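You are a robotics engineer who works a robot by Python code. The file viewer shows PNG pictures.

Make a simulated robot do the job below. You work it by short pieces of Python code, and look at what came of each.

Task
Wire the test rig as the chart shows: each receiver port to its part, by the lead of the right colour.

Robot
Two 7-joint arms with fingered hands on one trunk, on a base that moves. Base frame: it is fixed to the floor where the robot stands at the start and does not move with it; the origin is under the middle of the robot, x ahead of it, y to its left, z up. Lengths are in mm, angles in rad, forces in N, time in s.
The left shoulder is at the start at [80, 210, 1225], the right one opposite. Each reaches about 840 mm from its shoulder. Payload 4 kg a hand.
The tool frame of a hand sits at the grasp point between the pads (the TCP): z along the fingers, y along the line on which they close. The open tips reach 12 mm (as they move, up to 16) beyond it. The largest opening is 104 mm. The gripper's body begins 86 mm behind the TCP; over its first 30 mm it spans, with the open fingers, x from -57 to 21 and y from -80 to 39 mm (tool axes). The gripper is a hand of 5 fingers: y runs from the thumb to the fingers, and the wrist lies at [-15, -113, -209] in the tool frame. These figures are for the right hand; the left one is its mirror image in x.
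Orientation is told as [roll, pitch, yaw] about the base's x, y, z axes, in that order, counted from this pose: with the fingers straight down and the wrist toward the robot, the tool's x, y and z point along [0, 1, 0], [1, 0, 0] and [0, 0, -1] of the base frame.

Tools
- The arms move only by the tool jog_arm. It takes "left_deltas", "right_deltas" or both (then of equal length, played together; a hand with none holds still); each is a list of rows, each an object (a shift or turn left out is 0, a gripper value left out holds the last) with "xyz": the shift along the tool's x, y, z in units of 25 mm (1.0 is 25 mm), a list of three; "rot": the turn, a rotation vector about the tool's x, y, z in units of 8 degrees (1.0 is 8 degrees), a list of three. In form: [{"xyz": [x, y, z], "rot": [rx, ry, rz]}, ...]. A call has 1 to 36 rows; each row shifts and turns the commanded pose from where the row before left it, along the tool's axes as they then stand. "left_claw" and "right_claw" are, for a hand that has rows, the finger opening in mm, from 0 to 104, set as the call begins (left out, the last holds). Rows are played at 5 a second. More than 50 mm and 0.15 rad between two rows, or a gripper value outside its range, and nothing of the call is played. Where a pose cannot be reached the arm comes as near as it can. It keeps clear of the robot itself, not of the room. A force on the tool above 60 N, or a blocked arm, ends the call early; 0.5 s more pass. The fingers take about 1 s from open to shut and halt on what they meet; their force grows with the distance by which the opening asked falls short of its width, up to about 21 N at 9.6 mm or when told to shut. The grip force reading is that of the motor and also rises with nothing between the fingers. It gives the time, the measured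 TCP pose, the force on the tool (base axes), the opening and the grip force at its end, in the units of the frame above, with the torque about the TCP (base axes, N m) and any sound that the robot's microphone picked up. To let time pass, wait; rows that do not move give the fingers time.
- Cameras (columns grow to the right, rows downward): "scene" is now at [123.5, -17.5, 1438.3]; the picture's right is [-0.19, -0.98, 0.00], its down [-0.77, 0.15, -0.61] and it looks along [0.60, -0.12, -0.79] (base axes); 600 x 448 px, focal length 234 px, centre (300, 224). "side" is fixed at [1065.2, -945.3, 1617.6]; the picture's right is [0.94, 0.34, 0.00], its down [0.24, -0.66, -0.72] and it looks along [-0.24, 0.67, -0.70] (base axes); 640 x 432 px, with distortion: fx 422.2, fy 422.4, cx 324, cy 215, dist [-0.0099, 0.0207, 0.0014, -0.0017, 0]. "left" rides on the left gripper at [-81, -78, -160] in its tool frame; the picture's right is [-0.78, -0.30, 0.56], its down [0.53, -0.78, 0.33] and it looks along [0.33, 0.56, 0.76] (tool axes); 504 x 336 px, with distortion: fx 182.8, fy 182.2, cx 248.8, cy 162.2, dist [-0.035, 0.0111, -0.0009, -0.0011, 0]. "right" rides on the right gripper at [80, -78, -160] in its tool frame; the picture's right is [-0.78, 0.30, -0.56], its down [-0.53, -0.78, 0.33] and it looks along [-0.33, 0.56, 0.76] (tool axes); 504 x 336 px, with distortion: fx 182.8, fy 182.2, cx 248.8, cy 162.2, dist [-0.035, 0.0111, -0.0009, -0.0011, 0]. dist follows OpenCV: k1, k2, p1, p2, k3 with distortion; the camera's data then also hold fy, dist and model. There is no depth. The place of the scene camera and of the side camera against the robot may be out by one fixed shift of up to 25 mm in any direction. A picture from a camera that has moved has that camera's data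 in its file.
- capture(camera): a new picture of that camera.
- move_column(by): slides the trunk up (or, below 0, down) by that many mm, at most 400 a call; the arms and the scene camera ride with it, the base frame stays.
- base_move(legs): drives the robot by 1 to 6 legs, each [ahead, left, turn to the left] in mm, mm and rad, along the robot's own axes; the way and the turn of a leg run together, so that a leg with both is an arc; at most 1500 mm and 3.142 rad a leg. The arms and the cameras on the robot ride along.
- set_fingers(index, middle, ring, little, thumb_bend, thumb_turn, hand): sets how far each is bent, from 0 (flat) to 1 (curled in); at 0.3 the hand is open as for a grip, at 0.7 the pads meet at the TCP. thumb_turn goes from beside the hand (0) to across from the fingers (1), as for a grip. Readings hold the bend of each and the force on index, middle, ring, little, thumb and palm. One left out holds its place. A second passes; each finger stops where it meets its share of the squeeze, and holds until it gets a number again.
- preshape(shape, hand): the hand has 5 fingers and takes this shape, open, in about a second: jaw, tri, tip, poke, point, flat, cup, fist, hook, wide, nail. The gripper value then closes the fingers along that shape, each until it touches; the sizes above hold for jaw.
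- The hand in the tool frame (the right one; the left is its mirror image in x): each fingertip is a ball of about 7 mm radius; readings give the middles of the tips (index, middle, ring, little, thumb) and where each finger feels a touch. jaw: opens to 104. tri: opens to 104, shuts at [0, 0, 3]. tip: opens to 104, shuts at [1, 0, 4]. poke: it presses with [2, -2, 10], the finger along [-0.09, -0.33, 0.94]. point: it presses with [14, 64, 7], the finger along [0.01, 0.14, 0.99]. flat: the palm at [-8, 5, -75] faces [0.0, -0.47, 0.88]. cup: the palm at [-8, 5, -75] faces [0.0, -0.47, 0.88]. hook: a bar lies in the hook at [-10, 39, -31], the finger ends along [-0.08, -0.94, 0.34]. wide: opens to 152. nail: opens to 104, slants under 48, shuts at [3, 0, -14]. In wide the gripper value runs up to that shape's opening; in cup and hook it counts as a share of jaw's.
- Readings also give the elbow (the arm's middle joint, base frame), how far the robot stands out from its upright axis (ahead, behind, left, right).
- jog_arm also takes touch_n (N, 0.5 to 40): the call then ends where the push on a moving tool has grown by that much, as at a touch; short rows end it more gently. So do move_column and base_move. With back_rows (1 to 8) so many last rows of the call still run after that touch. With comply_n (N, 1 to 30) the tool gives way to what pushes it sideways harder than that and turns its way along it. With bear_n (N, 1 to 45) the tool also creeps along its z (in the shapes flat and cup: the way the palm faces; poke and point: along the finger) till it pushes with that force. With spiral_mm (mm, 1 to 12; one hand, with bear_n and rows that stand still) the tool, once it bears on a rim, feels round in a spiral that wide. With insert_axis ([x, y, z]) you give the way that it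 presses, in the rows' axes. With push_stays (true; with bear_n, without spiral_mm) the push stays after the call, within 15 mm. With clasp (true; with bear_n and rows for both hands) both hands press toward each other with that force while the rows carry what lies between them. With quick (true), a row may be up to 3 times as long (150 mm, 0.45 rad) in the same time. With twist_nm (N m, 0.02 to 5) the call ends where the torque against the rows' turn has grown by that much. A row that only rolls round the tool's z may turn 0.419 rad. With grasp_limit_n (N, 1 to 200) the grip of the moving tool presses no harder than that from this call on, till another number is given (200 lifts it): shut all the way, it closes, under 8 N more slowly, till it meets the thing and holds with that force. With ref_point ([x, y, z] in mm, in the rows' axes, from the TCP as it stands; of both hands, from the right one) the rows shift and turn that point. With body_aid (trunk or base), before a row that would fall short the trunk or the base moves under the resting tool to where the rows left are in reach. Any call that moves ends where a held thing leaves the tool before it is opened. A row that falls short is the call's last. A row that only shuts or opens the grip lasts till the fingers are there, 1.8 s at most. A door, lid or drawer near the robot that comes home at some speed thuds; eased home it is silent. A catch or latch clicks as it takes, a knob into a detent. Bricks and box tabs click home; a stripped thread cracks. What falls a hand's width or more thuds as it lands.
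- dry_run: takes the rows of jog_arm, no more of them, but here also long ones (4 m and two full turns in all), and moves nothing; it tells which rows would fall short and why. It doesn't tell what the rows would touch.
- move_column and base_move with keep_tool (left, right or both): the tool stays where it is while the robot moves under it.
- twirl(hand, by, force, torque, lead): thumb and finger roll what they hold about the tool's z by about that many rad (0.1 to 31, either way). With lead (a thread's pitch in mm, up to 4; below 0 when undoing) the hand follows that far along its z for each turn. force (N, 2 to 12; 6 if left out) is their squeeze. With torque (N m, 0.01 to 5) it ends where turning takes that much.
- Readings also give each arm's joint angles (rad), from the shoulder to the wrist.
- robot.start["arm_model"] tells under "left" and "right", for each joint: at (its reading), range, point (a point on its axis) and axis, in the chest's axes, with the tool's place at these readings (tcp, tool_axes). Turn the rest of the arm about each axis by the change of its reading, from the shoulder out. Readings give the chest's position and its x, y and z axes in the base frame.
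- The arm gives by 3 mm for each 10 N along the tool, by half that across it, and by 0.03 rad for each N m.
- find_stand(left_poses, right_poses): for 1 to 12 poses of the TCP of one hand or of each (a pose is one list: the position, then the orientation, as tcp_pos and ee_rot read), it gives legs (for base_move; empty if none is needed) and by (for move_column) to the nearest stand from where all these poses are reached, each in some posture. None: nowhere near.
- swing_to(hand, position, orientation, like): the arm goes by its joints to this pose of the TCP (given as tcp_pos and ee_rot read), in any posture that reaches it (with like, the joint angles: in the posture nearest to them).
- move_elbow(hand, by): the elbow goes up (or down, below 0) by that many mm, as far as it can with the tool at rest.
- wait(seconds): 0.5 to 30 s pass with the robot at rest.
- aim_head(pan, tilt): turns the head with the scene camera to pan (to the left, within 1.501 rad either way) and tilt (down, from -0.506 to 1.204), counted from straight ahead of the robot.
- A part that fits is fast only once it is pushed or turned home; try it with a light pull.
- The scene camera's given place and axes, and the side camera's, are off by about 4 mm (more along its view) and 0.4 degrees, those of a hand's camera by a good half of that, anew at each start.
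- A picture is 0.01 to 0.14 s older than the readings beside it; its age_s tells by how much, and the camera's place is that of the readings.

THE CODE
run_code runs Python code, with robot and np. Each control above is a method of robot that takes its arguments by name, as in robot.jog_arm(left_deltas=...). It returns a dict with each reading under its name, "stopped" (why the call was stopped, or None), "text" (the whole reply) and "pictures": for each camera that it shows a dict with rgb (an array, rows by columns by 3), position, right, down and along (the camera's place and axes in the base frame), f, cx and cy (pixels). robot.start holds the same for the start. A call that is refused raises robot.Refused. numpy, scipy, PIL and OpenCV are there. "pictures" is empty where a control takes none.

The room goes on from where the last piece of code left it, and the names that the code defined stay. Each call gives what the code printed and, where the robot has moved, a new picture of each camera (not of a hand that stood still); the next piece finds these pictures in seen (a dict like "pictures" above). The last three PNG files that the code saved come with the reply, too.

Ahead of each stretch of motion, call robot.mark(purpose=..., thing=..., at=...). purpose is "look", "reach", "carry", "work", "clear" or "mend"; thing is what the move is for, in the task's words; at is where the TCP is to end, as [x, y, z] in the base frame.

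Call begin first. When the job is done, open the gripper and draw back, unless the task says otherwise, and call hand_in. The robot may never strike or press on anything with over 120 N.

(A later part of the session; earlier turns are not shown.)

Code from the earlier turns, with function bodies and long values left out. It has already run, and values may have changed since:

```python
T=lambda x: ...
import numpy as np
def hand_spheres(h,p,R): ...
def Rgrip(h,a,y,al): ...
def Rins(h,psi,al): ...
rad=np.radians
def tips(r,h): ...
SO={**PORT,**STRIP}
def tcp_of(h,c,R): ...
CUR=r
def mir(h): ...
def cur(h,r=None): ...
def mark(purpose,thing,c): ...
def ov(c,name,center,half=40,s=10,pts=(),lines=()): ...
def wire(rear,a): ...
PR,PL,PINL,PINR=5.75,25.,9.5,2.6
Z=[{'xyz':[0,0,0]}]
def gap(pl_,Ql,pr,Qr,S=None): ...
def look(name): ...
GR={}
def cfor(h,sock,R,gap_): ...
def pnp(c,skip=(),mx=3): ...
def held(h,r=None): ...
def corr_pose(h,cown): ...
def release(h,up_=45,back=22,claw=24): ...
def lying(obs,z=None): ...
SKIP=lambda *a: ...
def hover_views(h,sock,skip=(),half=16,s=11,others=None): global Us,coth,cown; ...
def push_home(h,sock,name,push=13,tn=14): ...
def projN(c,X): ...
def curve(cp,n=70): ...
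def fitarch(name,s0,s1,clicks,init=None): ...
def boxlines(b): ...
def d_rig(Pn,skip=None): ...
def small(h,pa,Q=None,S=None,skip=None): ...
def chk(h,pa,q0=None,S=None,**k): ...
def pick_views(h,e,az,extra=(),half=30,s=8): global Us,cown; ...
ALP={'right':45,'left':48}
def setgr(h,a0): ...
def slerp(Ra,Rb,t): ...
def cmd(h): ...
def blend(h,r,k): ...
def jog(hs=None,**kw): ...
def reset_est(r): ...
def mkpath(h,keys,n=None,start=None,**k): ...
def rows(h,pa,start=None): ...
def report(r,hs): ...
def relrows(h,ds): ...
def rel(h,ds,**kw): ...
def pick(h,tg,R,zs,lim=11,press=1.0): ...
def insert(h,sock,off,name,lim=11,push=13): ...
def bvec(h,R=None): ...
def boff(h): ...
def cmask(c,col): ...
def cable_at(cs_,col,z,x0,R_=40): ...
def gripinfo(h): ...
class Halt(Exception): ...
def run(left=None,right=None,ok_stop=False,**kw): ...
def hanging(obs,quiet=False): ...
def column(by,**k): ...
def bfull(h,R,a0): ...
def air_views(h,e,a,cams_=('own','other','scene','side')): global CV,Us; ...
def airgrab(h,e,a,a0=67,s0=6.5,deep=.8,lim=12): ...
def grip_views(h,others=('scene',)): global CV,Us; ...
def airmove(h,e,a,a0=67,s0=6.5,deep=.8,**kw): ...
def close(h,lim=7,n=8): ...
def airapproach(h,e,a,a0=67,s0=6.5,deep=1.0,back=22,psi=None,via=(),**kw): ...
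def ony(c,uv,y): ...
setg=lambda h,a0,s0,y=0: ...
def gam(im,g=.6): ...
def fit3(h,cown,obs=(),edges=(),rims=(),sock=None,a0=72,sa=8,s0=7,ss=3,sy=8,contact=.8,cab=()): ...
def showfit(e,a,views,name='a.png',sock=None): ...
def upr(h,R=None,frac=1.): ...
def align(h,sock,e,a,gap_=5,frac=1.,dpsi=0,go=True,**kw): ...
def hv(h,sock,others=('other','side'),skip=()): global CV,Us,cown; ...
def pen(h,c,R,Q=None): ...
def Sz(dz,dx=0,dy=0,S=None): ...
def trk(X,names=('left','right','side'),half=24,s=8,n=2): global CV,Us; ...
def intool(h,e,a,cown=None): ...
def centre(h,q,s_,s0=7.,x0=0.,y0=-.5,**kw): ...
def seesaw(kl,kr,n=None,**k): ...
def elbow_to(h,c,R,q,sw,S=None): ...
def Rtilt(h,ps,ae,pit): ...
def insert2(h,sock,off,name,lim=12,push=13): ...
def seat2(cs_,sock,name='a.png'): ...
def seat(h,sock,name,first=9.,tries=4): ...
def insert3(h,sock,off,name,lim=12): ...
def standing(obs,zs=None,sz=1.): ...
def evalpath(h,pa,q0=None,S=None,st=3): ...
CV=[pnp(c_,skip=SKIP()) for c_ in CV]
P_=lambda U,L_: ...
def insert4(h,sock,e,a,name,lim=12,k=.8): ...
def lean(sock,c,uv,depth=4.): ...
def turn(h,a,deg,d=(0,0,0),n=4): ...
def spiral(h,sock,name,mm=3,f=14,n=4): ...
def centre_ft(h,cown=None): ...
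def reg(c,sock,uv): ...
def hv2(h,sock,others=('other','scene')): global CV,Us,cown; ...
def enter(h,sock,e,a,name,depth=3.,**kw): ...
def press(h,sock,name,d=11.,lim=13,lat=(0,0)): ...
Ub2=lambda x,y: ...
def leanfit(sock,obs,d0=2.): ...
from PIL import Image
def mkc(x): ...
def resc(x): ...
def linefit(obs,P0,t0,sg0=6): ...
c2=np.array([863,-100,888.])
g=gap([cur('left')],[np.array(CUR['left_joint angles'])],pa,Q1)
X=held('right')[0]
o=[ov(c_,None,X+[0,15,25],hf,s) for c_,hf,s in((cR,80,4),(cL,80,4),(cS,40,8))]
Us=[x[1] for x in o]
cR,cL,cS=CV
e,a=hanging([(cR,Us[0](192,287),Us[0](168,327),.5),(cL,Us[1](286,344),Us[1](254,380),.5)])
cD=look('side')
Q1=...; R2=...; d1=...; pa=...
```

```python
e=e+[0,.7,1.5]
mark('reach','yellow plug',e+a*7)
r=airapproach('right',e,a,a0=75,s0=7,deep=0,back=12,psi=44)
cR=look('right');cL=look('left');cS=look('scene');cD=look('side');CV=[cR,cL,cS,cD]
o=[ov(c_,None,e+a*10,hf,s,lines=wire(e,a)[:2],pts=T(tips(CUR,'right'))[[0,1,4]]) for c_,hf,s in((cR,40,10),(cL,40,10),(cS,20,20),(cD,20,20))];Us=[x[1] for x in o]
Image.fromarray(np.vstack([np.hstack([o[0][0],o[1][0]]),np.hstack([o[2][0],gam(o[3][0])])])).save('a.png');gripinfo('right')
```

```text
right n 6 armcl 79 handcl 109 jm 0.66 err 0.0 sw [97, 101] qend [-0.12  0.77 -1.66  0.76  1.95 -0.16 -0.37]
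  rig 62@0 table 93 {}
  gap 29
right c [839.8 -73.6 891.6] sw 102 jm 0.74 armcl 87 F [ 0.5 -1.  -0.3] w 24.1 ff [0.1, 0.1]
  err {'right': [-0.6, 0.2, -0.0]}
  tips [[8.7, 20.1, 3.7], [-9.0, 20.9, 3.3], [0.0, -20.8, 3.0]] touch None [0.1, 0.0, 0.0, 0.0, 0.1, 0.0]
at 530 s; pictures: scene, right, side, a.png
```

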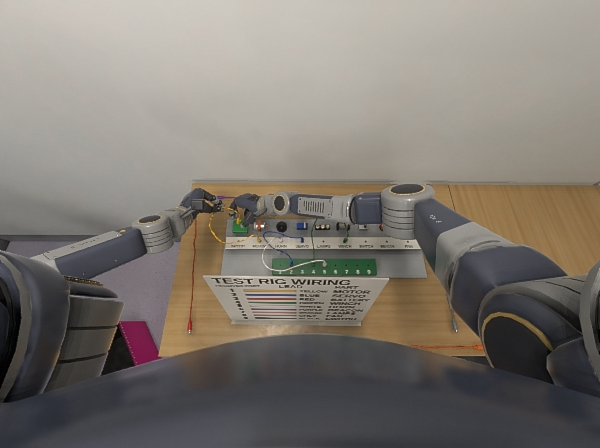

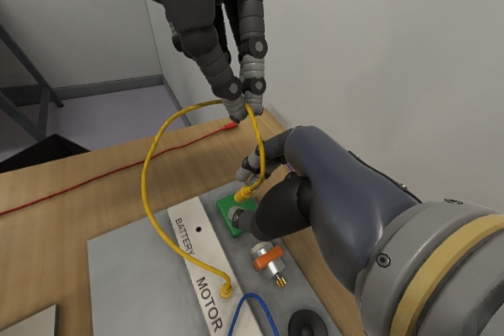

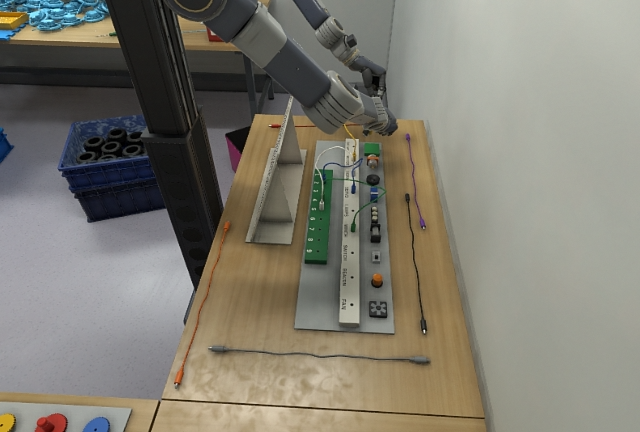

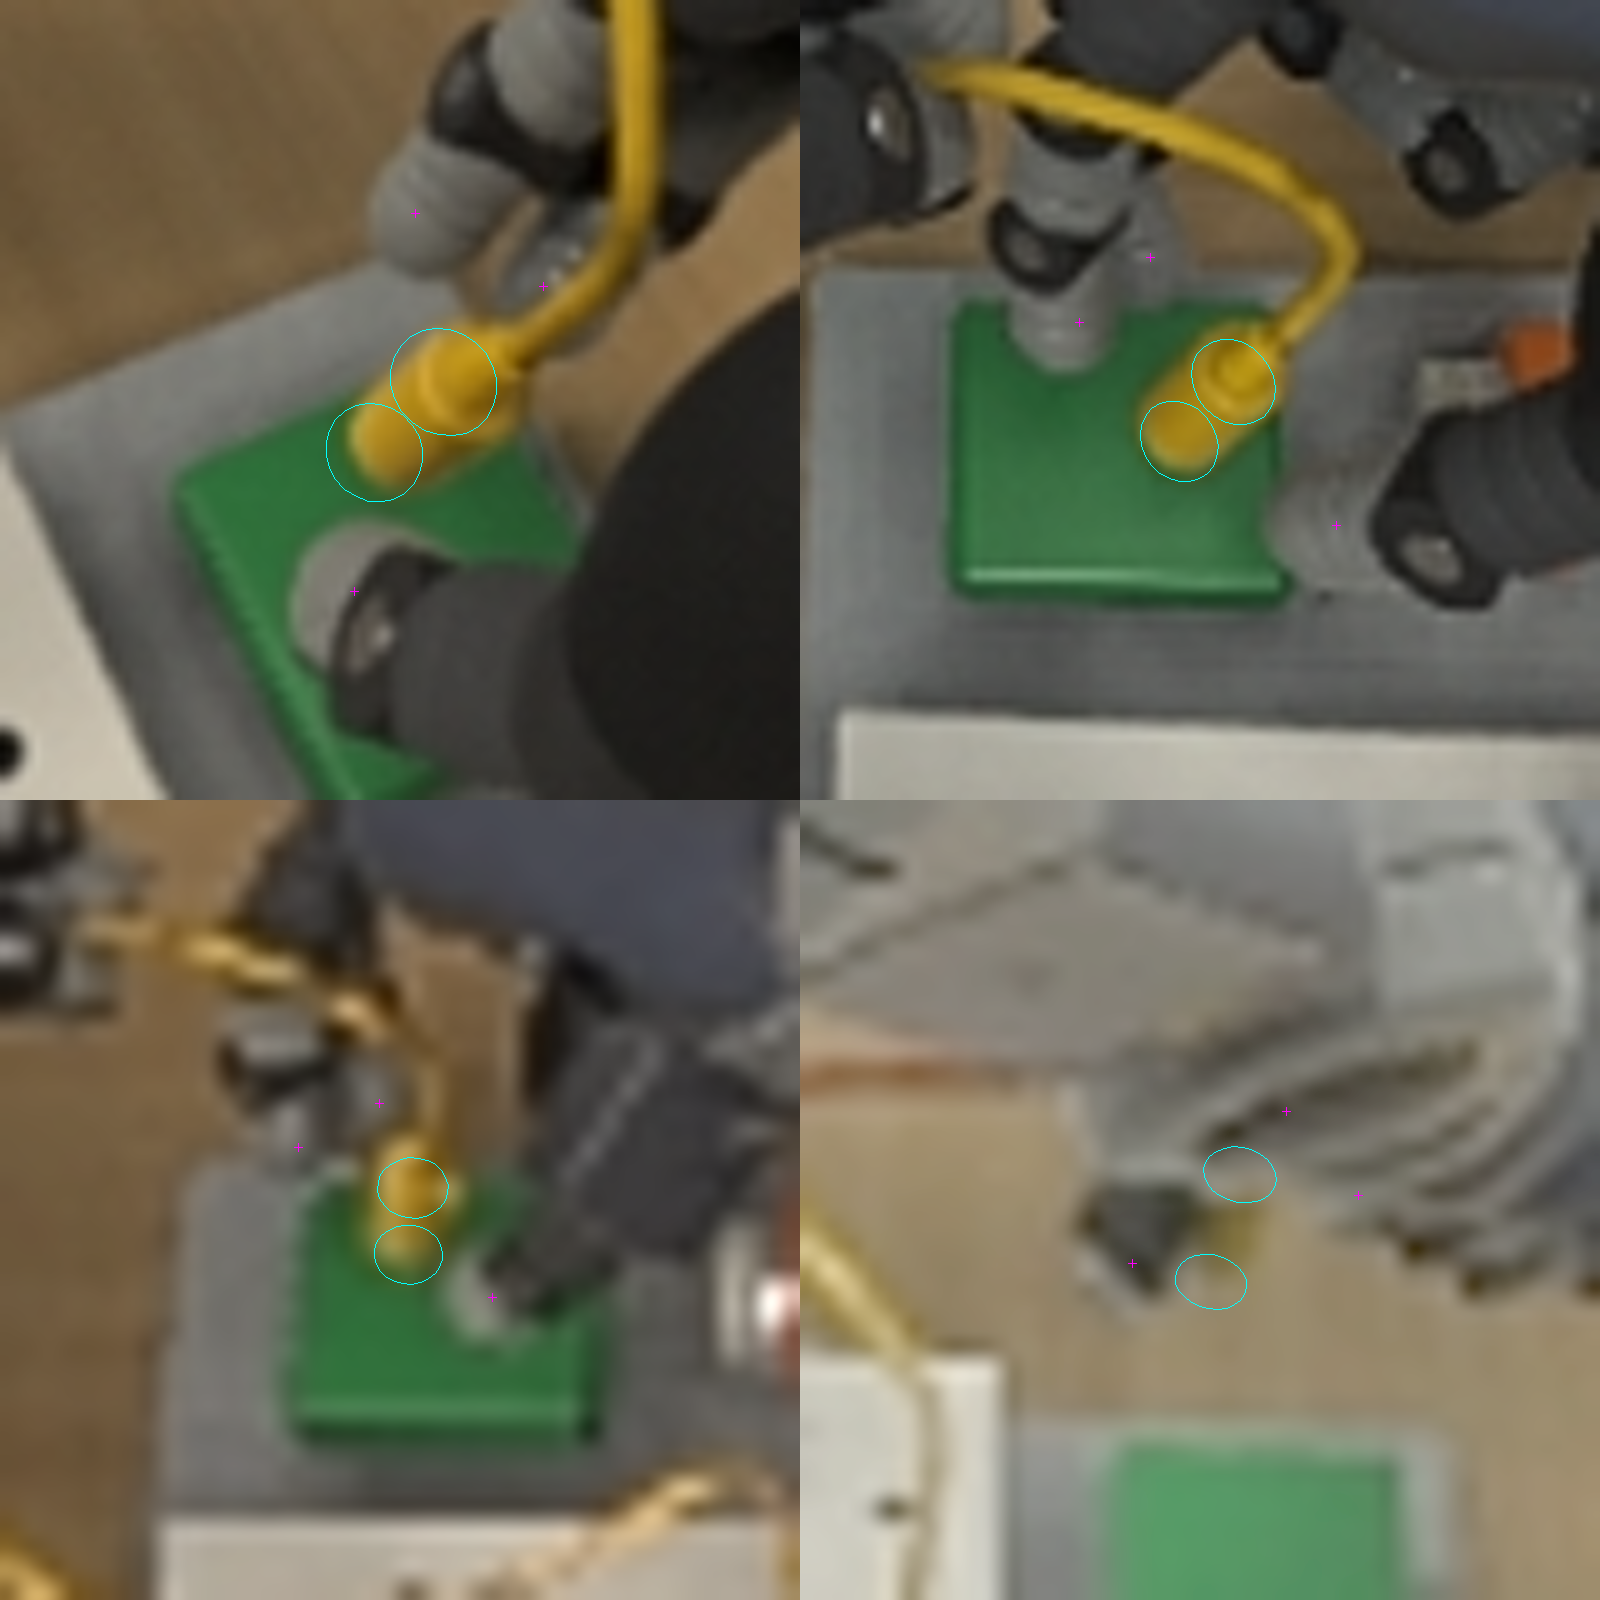

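```python
e,a=hanging([(cR,Us[0](472,382),Us[0](397,440),.4),(cL,Us[1](440+14,378-2),Us[1](385+14,425-2),.5),(cS,Us[2](415,382),Us[2](400,436),.6),(cD,None,Us[3](428,455),.5)])
q,s_=intool('right',e,a)
```

```text
rear [841.7 -78.4 903.2] a [-0.06  0.3  -0.95] res [-1.1 -0.3  0.1  0.1  1.2 -1.3 -0.9 -0.   0.8 -0.6  1.1 -0.  -0.6  0.7 -0.1  0.3]
  axis at fingertip level: xy [-1.2  0.2] s 13.0 alpha 75 ay 4
at 530 s; pictures: none, as the robot has not moved
```

```python
r=centre('right',q,s_,s0=8.,x0=0.,y0=-.3)
r=close('right',7,n=8)
cR=look('right');cL=look('left');cS=look('scene');CV=[cR,cL,cS]
e1,a1=held('right')
o=[ov(c_,None,e1+a1*10,hf,s,pts=T(tips(CUR,'right'))[[0,1,4]]) for c_,hf,s in((cR,32,10),(cL,32,10),(cS,16,20))];Us=[x[1] for x in o]
Image.fromarray(np.hstack([x[0] for x in o])).save('a.png')
```

```text
right c [842.7 -75.  898.3] sw 103 jm 0.76 armcl 93 F [ 0.  -0.5 -0.5] w 24.1 ff [0.0, 0.1]
right c [842.8 -75.  898.3] sw 103 jm 0.76 armcl 93 F [-0.1 -0.6  0.1] w 3.4 ff [3.2, 6.6]
  tips [[8.8, 7.9, 4.5], [-10.3, 11.2, 4.3], [0.5, -8.7, 2.8]] touch [[4.9, 6.6, 3.2], [-6.2, 7.1, 6.6], None, None, [-1.3, -3.1, 2.6]] [3.2, 3.8, 0.0, 0.0, 6.6, 0.0]
at 534 s; pictures: scene, right, side, a.png
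```

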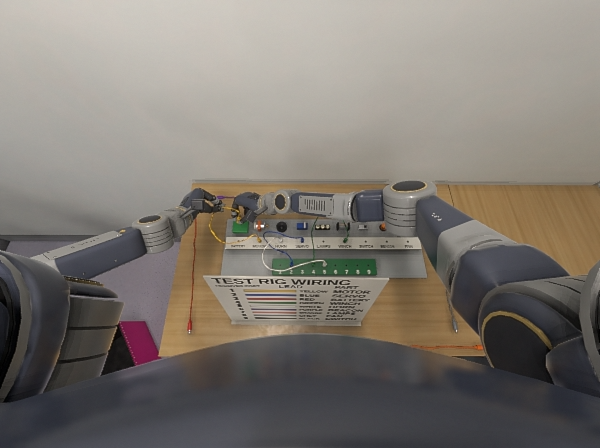

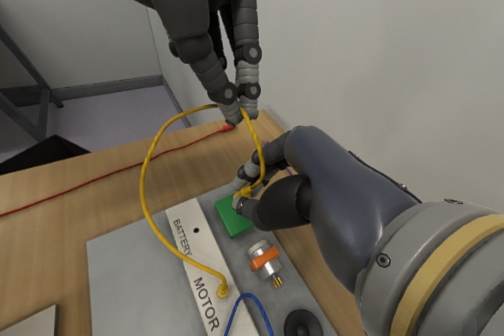

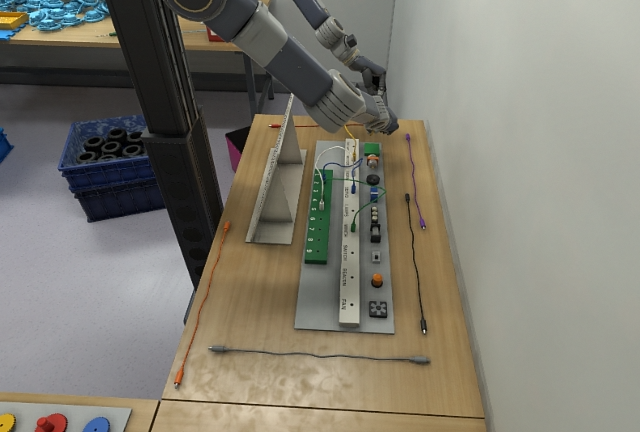

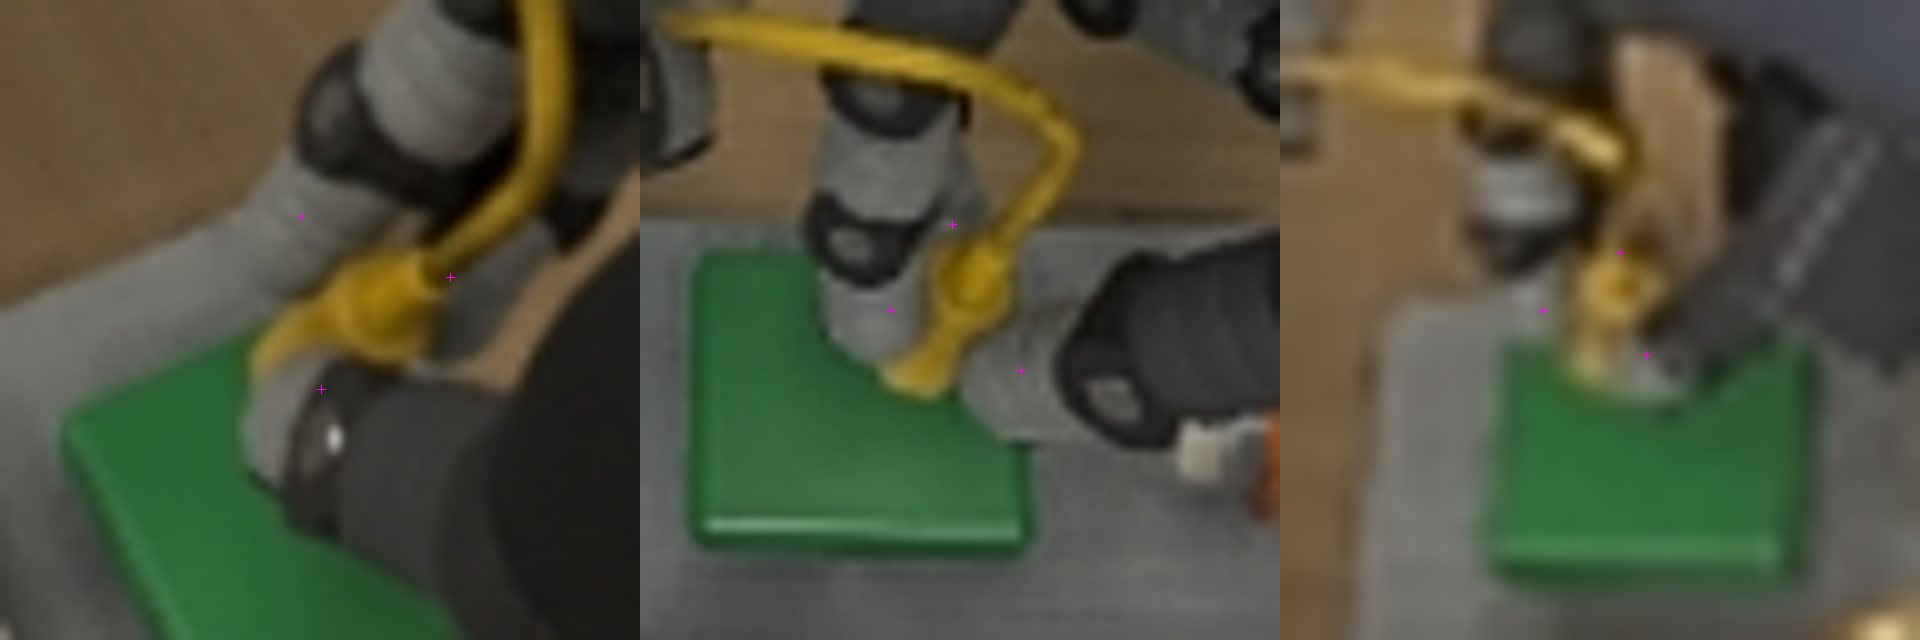

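```python
e,a=fit3('right',cR,obs=[(cR,Us[0](385,312),0,.4),(cR,Us[0](298,355),PL,.6),(cL,Us[1](332+14,283),0,.5),(cL,Us[1](280+14,360),PL,.6),(cS,Us[2](342,288),0,.6),(cS,Us[2](315,350),PL,.8)],cab=[(cR,Us[0](470,243),1.5),(cL,Us[1](385+14,208),1.5)],a0=77,s0=8)
showfit(e,a,[(cR,32,10),(cL,32,10),(cS,16,20)])
for ps in (80,86,92):
    R3=upr('right',Rins('right',rad(ps),rad(ALP['right'])));c3=cfor('right',1,R3,7)
    cc,R=cmd('right')
    pa=mkpath('right',[(cc+[-25,-25,45],slerp(R,R3,.3)),(c3+[10,0,75],slerp(R,R3,.95)),(c3+[0,0,30],R3),(c3,R3)],v=22,w=.1);d1,Q1=evalpath('right',pa);print(ps,d1,len(pa),pen('right',c3,R3),Q1[-1].round(2));small('right',pa,Q1)
```

```text
right alpha 79.6 ay 1.0 s 4.4 rear(tool) [-1.2  1.6 -1.3] a [-0.15  0.32 -0.94] tip-hole  sd [0.8 0.7 0.9] 
  res [ 0.5 -2.7  0.4  1.2 -0.   0.9 -2.4 -0.4 -0.1  0.4  0.6  1.   0.  -0.9  3.8  1.3 -0.7 -1.2  0.3  0.1]
80 {'j2': 1.39, 'jm': -0.01, 'q6': 0.0, 'arm': 54, 'body': 85, 'hcl': -8, 'err': 0.0, 'dq': 0.25} 16 {'blue': (0, [733, -234, 888]), 'white': (-1, [713, -172, 889])} [ 0.01  1.1  -2.52  1.31  2.31  0.09 -0.77]
  rig 23@15 table 65 {'blue': '0@15', 'white': '-1@15'}
86 {'j2': 1.25, 'jm': -0.01, 'q6': 0.08, 'arm': 54, 'body': 84, 'hcl': -1, 'err': 0.0, 'dq': 0.17} 16 {'blue': (0, [715, -250, 893]), 'white': (0, [713, -172, 889])} [-0.06  1.15 -2.58  1.27  1.31  0.11  0.26]
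  rig 23@15 table 65 {'blue': '0@15', 'white': '0@15'}
92 {'j2': 1.12, 'jm': 0.33, 'q6': 0.16, 'arm': 74, 'body': 84, 'hcl': 6, 'err': 0.0, 'dq': 0.11} 16 {'blue': (-1, [715, -250, 893]), 'white': (0, [704, -173, 885])} [ 0.24  0.9  -2.18  1.23  1.72 -0.36 -0.74]
  rig 23@15 table 65 {'blue': '-1@15', 'white': '0@15'}
at 534 s; pictures: a.png
```

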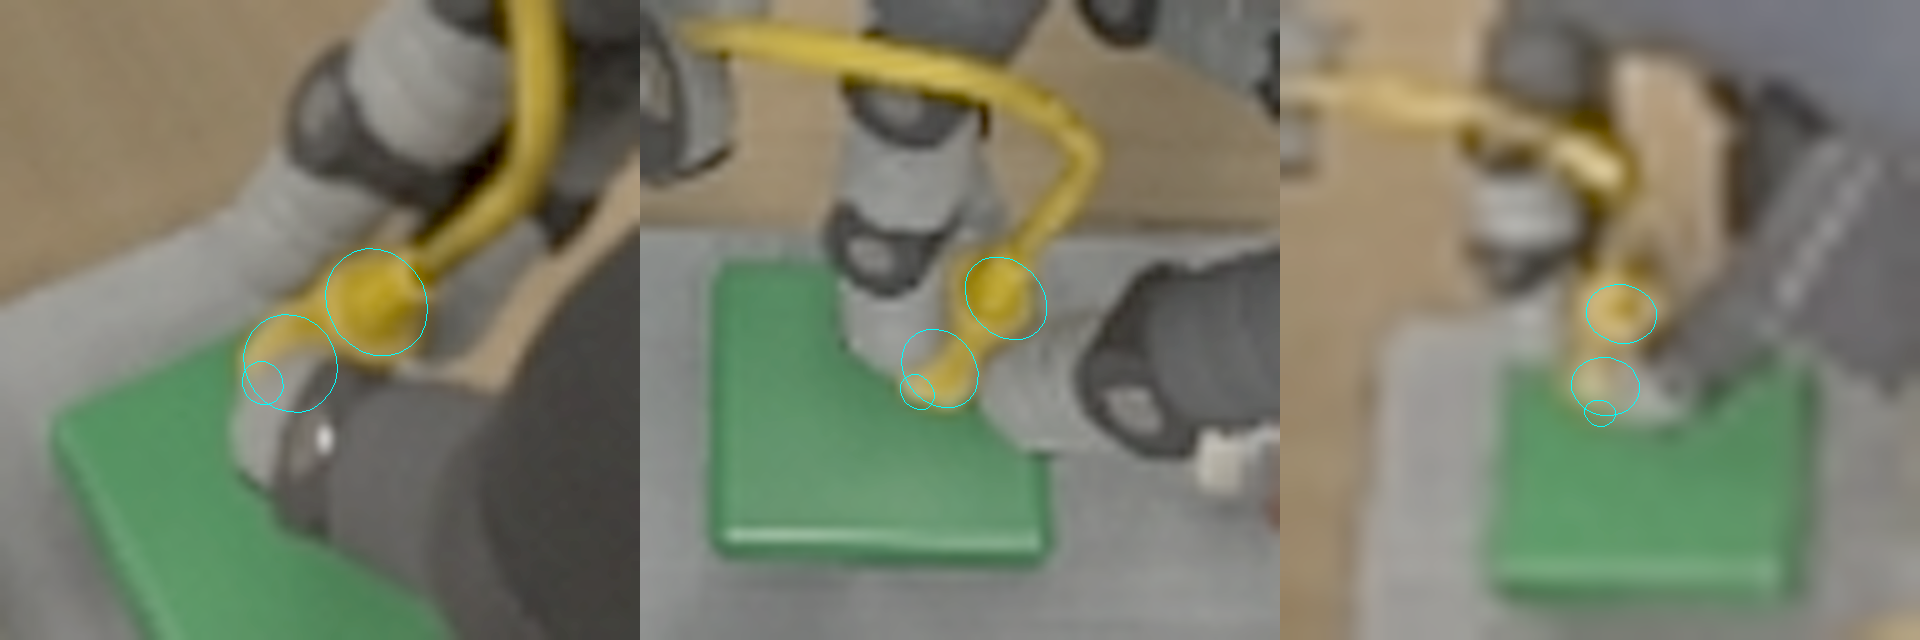

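```python
e,a=fit3('right',cR,obs=[(cR,Us[0](385,312),0,.4),(cR,Us[0](298,355),PL,.6),(cL,Us[1](332+14,283),0,.5),(cL,Us[1](280+14,360),PL,.6),(cS,Us[2](342,288),0,.6),(cS,Us[2](315,350),PL,.8)],a0=77,s0=7.5,ss=2)
R3=upr('right',Rins('right',rad(92),rad(ALP['right'])));c3=cfor('right',1,R3,6)
def visib(cam,X,h,c,R):
    Pn,rs=hand_spheres(h,tcp_of(h,c,R),R);p=tcp_of(h,c,R);ft=p+np.array(CUR[h+'_fingertips'])@R.T
    Pn=np.vstack([Pn[:-2],ft]);rs=np.r_[rs[:-2],[8]*5];v=cam-X;L_=np.linalg.norm(v);v/=L_;t=np.clip((Pn-X)@v,0,L_)
    return (np.linalg.norm(X+t[:,None]*v-Pn,axis=1)-rs).min()
def camof(h,c,R): return tcp_of(h,c,R)+R@(np.array([80.5,-78,-160])*mir(h))
cl0,RL0=cmd('left')
for c_l,ps,al_ in [((880,-40,930),60,78),((900,-60,900),60,70),((900,-100,900),45,70),((880,-100,900),30,70),((900,-110,890),20,80),((900,-60,900),0,60),((900,-120,890),0,75)]:
    c_l=np.array(c_l,float);R_l=Rins('left',rad(ps),rad(al_));cam=camof('left',c_l,R_l);v=cam-SO[1]
    pl_=mkpath('left',[(cl0-RL0[:,2]*30,RL0),(c_l,R_l)]);d2,QL=evalpath('left',pl_)
    print(c_l,ps,al_,cam.round(),'az %d el %d d %d'%(np.degrees(np.arctan2(v[1],v[0])),np.degrees(np.arcsin(v[2]/np.linalg.norm(v))),np.linalg.norm(v)),[round(visib(cam,SO[1]+[0,0,z],'right',c3,R3)) for z in(0,6,15)],d2)
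```

```text
right alpha 79.7 ay 1.6 s 4.7 rear(tool) [-1.   1.4 -1.6] a [-0.14  0.32 -0.94] tip-hole  sd [0.8 0.7 0.9] 
  res [ 0.5 -2.7  0.5  1.   0.3  0.9 -2.4 -0.5 -0.   0.4  0.6  0.9  3.8  1.5 -0.9 -1.4  0.3  0.2]
[880. -40. 930.] 60 78 [ 803.    5. 1107.] az 66 el 49 d 372 [4, 1, -4] {'j2': 1.34, 'jm': 0.16, 'q6': 0.04, 'arm': 76, 'body': 192, 'hcl': 91, 'err': 0.0, 'dq': 0.1}
[900. -60. 900.] 60 70 [ 844.   -2. 1081.] az 56 el 45 d 362 [6, 2, -4] {'j2': 1.32, 'jm': 0.16, 'q6': 0.02, 'arm': 76, 'body': 171, 'hcl': 62, 'err': 0.0, 'dq': 0.15}
[ 900. -100.  900.] 45 70 [ 831.  -58. 1081.] az 51 el 52 d 326 [2, -1, -6] {'j2': 1.3, 'jm': 0.16, 'q6': 0.01, 'arm': 76, 'body': 177, 'hcl': 69, 'err': 0.0, 'dq': 0.14}
[ 880. -100.  900.] 30 70 [ 803.  -78. 1081.] az 54 el 56 d 308 [-1, -4, -7] {'j2': 1.29, 'jm': 0.15, 'q6': 0.04, 'arm': 76, 'body': 186, 'hcl': 98, 'err': 0.0, 'dq': 0.12}
[ 900. -110.  890.] 20 80 [ 809. -131. 1065.] az 38 el 61 d 276 [-6, -6, -6] {'j2': 1.28, 'jm': 0.12, 'q6': 0.19, 'arm': 77, 'body': 180, 'hcl': 95, 'err': 0.0, 'dq': 0.15}
[900. -60. 900.] 0 60 [ 822.  -48. 1082.] az 55 el 51 d 329 [2, -1, -6] {'j2': 1.24, 'jm': 0.16, 'q6': 0.02, 'arm': 78, 'body': 187, 'hcl': 100, 'err': 0.0, 'dq': 0.21}
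[ 900. -120.  890.] 0 75 [ 822. -155. 1069.] az 27 el 61 d 278 [-11, -11, -11] {'j2': 1.24, 'jm': 0.16, 'q6': 0.4, 'arm': 78, 'body': 176, 'hcl': 99, 'err': 0.0, 'dq': 0.16}
at 534 s; pictures: none, as the robot has not moved
```

```python
cc,R=cmd('right');c3=cfor('right',1,R3,28)
pa=mkpath('right',[(cc+[-22,-25,42],slerp(R,R3,.3)),(c3+[14,3,48],slerp(R,R3,.93)),(c3,R3)],v=22,w=.1);d1,Q1=evalpath('right',pa);print(d1,len(pa));small('right',pa,Q1)
c_l=np.array([892,-48,915.]);R_l=Rins('left',rad(60),rad(71))
pl0=mkpath('left',[(cl0-RL0[:,2]*32,RL0)],v=14,ramp=1)
pl_=pl0+mkpath('left',[(cl0+[25,22,25],slerp(RL0,R_l,.35)),(c_l,R_l)],start=pl0[-1],n=len(pa));d2,QL=evalpath('left',pl_);print(d2,len(pl_))
pa2=[(cc,R)]*len(pl0)+pa;Q2=np.vstack([[CUR['right_joint angles']]*len(pl0),Q1]);g=gap(pl_,QL,pa2,Q2);print(g);assert g>15
mark('clear','yellow cable',c_l)
r=jog(hs=(),left_deltas=Z*2,left_claw=26)
mark('carry','yellow lead to port 1',c3)
r=run(left=pl_,right=pa2);gripinfo('right')
cR=look('right');cL=look('left');cS=look('scene');cD=look('side');CV=[cR,cL,cS,cD]
e1,a1=held('right')
o=[ov(c_,None,SO[1]+[0,0,25],hf,s,pts=[SO[k] for k in(1,2,3)],lines=wire(e1,a1)) for c_,hf,s in((cR,40,10),(cL,25,16))];Us=[x[1] for x in o]
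Image.fromarray(np.hstack([gam(x[0],.75) for x in o])).save('a.png')
```

```text
{'j2': 1.09, 'jm': 0.34, 'q6': 0.17, 'arm': 73, 'body': 83, 'hcl': 7, 'err': 0.0, 'dq': 0.1} 15
  rig 43@14 table 85 {'blue': '4@14', 'white': '7@14'}
{'j2': 1.39, 'jm': 0.16, 'q6': 0.03, 'arm': 75, 'body': 180, 'hcl': 71, 'err': 0.0, 'dq': 0.12} 19
32
left c [891.5 -48.1 916.3] sw 105 jm 0.28 armcl 90 F [1.2 0.1 0.2] w 25.8 ff [0.0, 0.0]
right c [ 703.1 -217.8  879.6] sw 123 jm 0.33 armcl 69 F [ 0.1 -0.8  0.6] w 3.4 ff [4.3, 6.9]
  err {'left': [-0.5, -0.1, 1.3], 'right': [0.1, -1.4, -1.0]}
  tips [[8.8, 7.9, 4.5], [-9.1, 9.6, 3.1], [0.5, -8.7, 2.8]] touch [[4.0, 6.5, 2.6], [-5.8, 7.0, 5.7], None, None, [-1.4, -3.2, 2.6]] [4.3, 5.1, 0.0, 0.1, 6.9, 0.0]
at 540 s; pictures: scene, right, left, side, a.png
```

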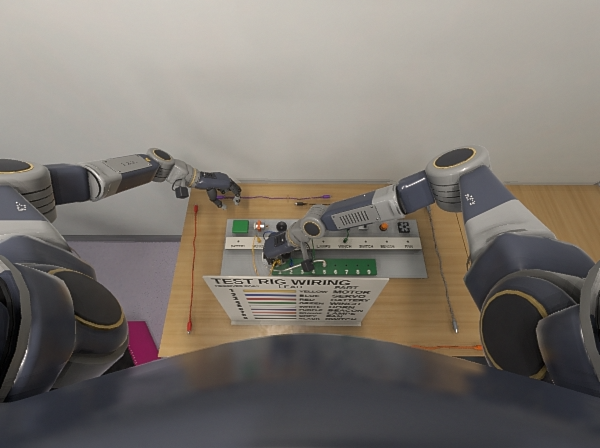

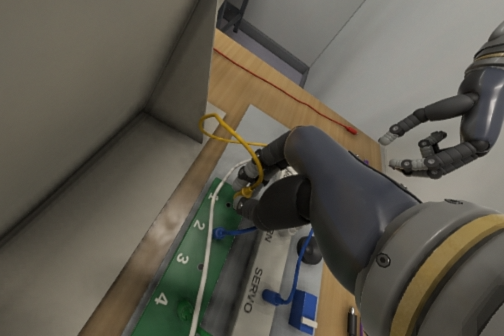

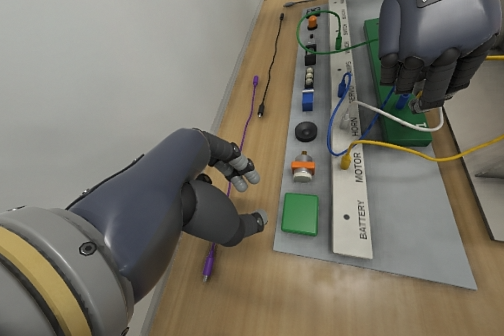

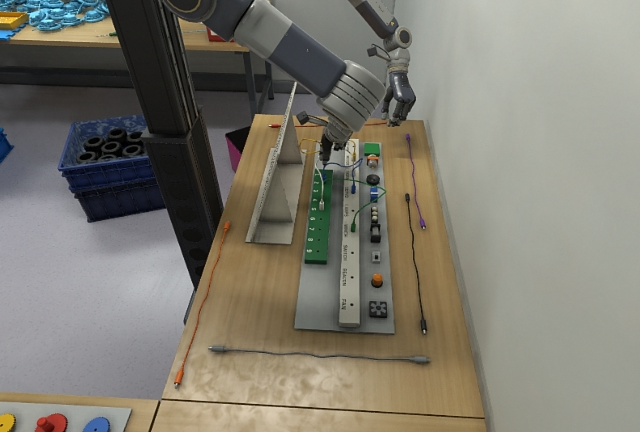

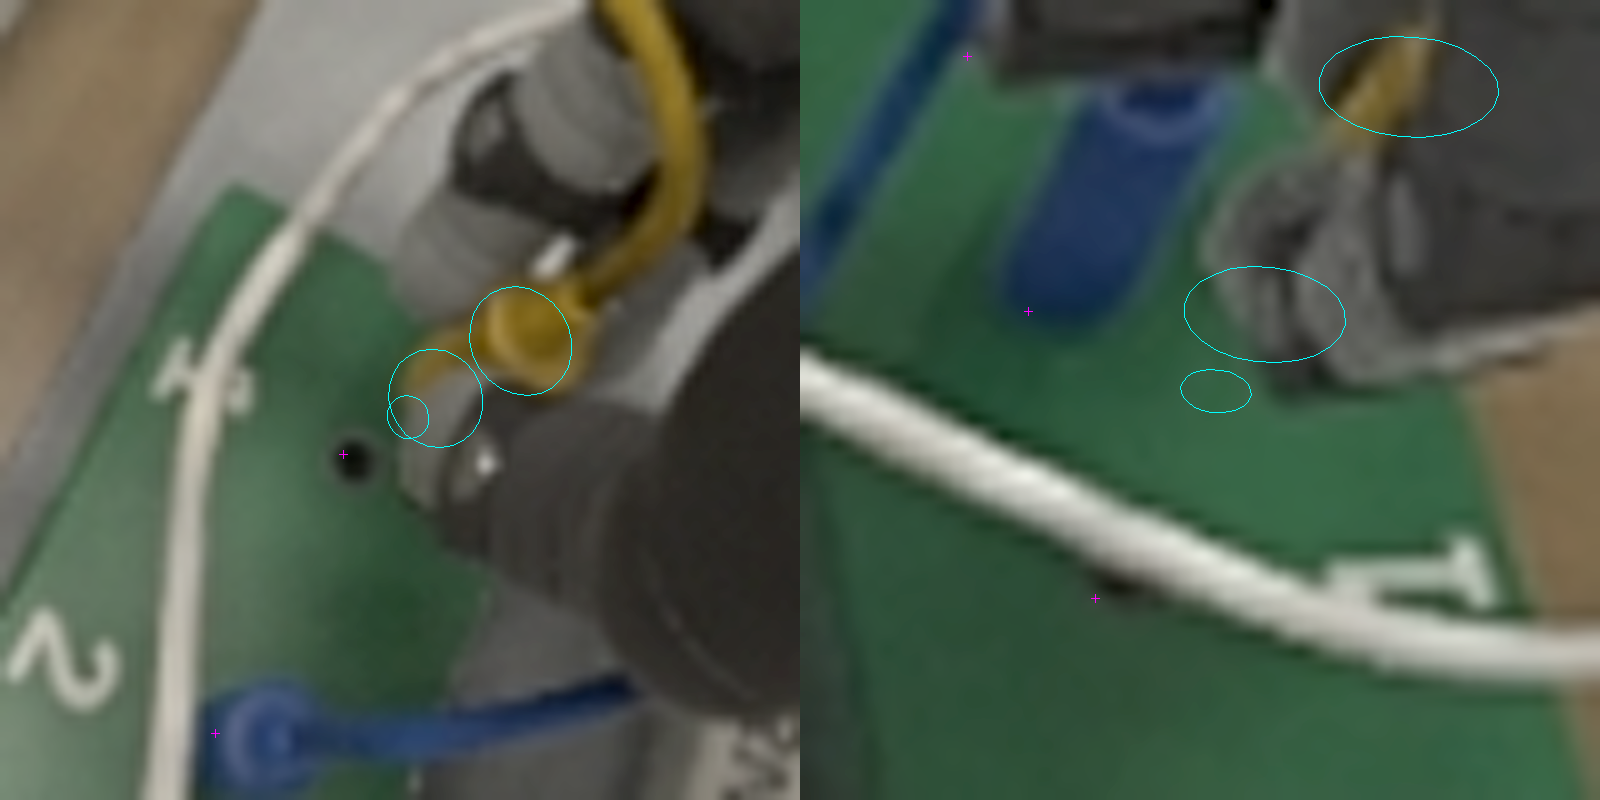

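```python
cown=reg(cR,1,Us[0](353,460))
try: cL2=pnp(cL,skip=SKIP(1))
except Exception as ex: print(ex);cL2=cL
cc,R=corr_pose('right',cown);ft=tcp_of('right',cc,R)+np.array(CUR['right_fingertips'])[[0,1,4]]@R.T
e1,a1=cc+R@GR['right'][0],R@GR['right'][1]
cD2=pnp(cD,skip=SKIP(1))
V=((cown,25,12),(cL2,25,12),(cD2,15,20))
o=[ov(c_,None,e1+a1*15,hf,s) for c_,hf,s in V];Us=[x[1] for x in o]
o2=[ov(c_,None,e1+a1*15,hf,s,pts=list(ft)+[SO[1],SO[2]],lines=wire(e1,a1)+wire(SO[2]+[0,0,25],[0,0,-1])[:2]) for c_,hf,s in V]
Image.fromarray(np.vstack([np.hstack([gam(x[0],.6) for x in o]),np.hstack([gam(x[0],.6) for x in o2])])).save('a.png')
```

```text
reg shift [-1.6  0.2 -0.3]
left holes 4 shift [ 2.9  1.5 -0.3] [-4.2 -1.7 -0.8] rms 0.79
side holes 9 shift [ 0.1  1.3 -0.8] [0.4 0.2 1.2] rms 0.13
at 540 s; pictures: a.png
```

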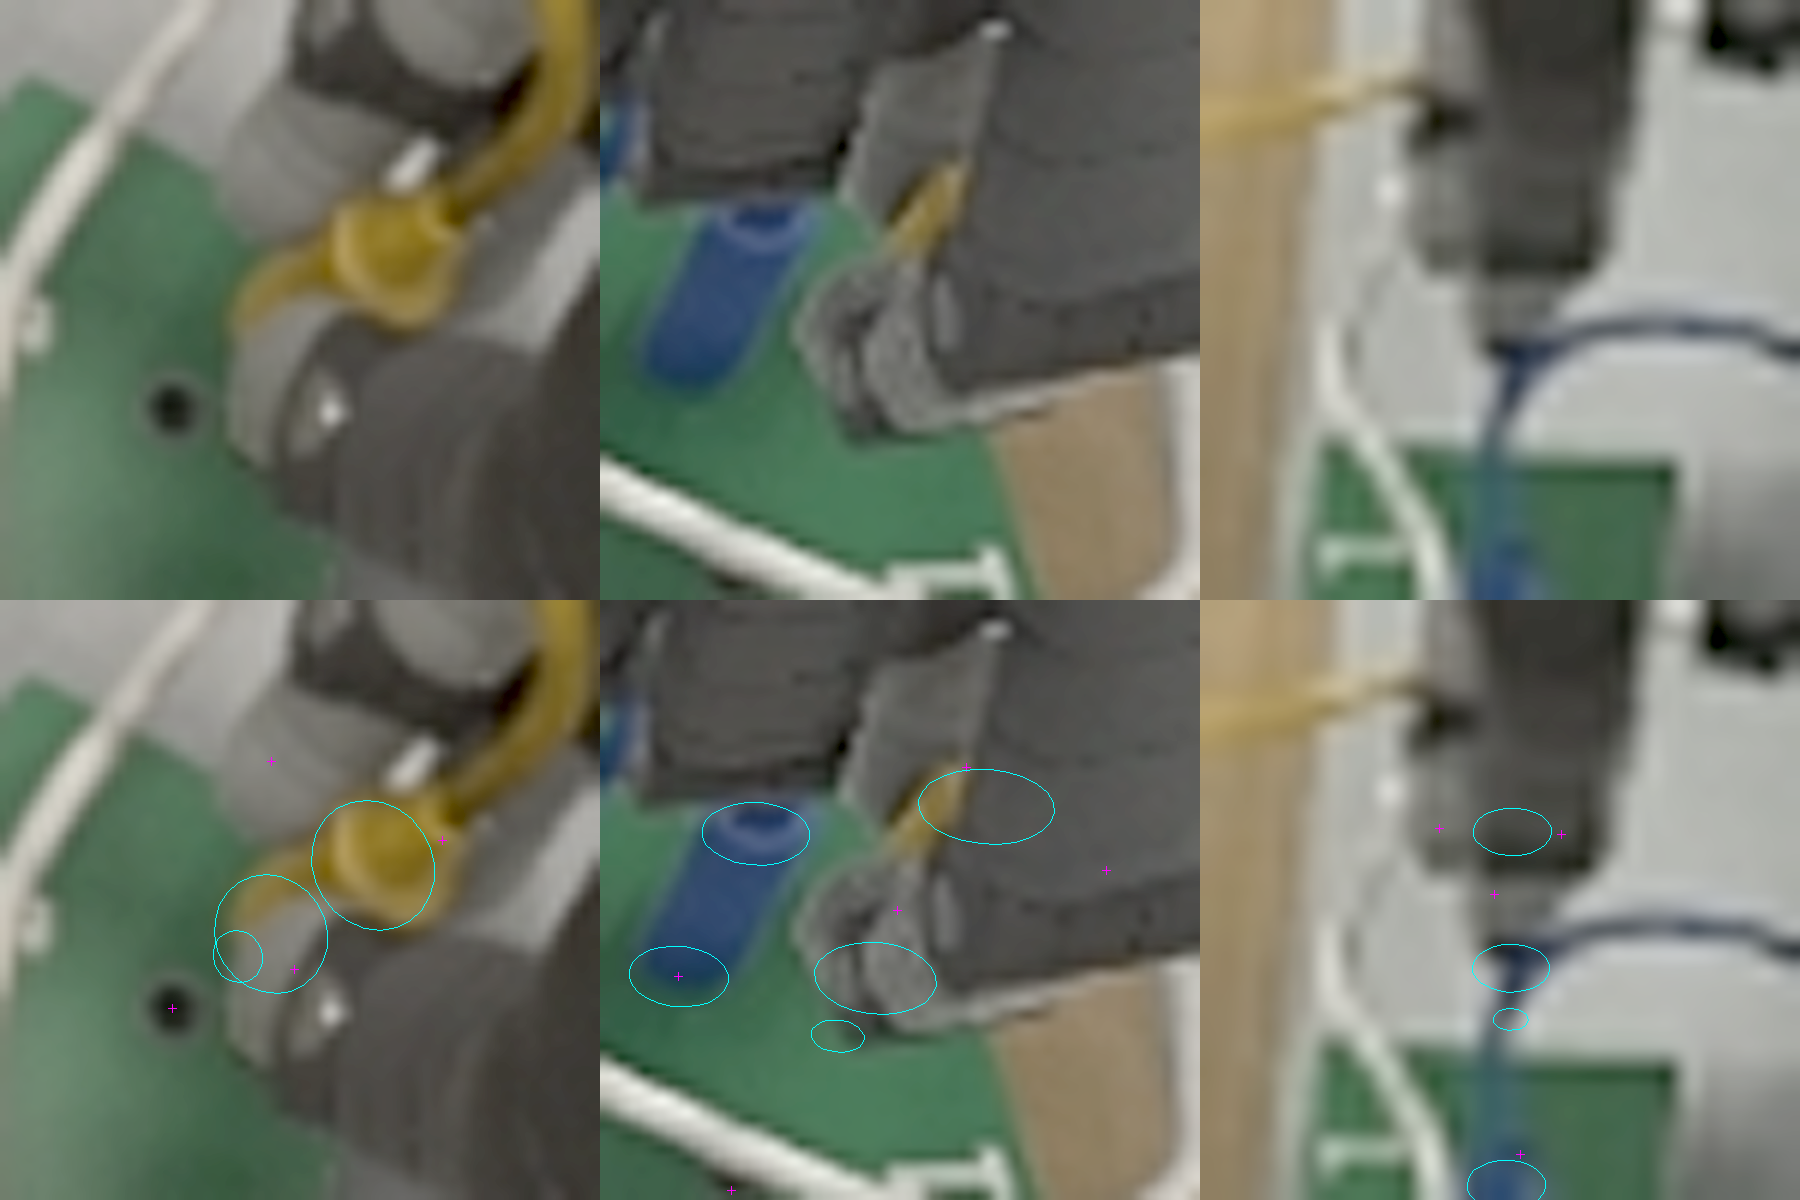

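```python
e,a=fit3('right',cown,obs=[(cown,Us[0](392,262),0,.3)],rims=[(cown,Us[0](230,330),PL,.3),(cown,Us[0](240,298),PL,.3),(cown,Us[0](262,272),PL,.3)],edges=[(cown,Us[0](300,247),.4),(cL2,Us[1](312,215),.8)],sock=1,a0=79,sa=4,s0=7,ss=1.5,sy=4,contact=1.)
showfit(e,a,V,sock=1);print(centre_ft('right',cown)-SO[1])
```

```text
right alpha 79.5 ay 2.1 s 6.5 rear(tool) [-1.6  1.7 -3.6] a [ 0.    0.01 -1.  ] tip-hole [-0.5 -0.6 28.6] sd [0.4 0.7 1.1] 
  res [-0.2 -0.6 -0.5 -0.7  0.4 -0.7  0.4  2.7  0.2 -0.1 -0.3  0.1  0.5]
[-2.65 -0.2  56.4 ]
at 540 s; pictures: a.png
```

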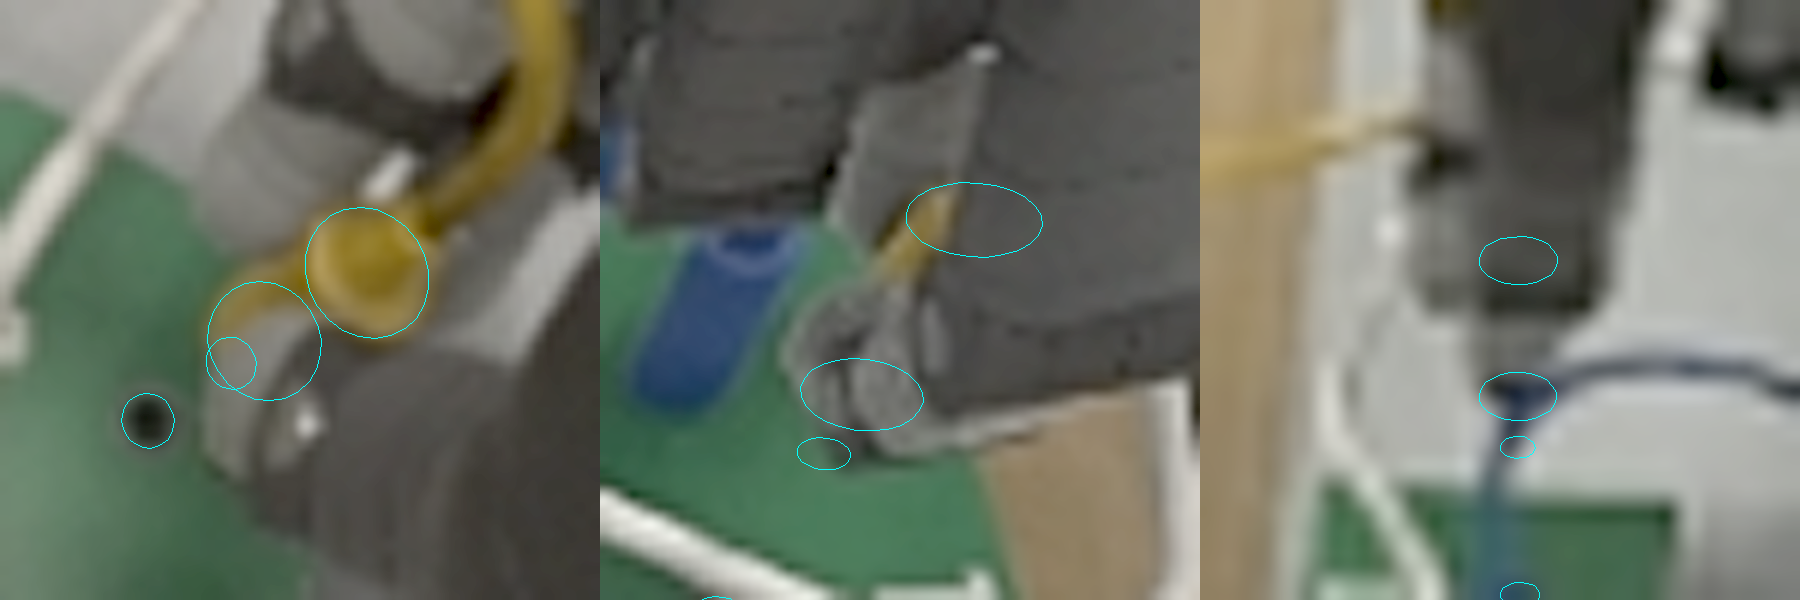

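```python
def avg(c,n=4):
    c2=dict(c);c2['rgb']=np.mean([c['rgb'].astype(float)]+[look(c['name'])['rgb'].astype(float) for _ in range(n-1)],0).round().astype(np.uint8);return c2
cL3=avg(cL2);cD3=avg(cD2)
o=[ov(cL3,None,e+a*25,14,28),ov(cD3,None,e+a*25,14,28)];Us2=[x[1] for x in o]
o2=[ov(cL3,None,e+a*25,14,28,lines=wire(e,a),pts=ft),ov(cD3,None,e+a*25,14,28,lines=wire(e,a),pts=ft)]
Image.fromarray(np.vstack([np.hstack([gam(x[0],.7) for x in o]),np.hstack([gam(x[0],.7) for x in o2])])).save('a.png')
```

```text
at 540 s; pictures: a.png
```

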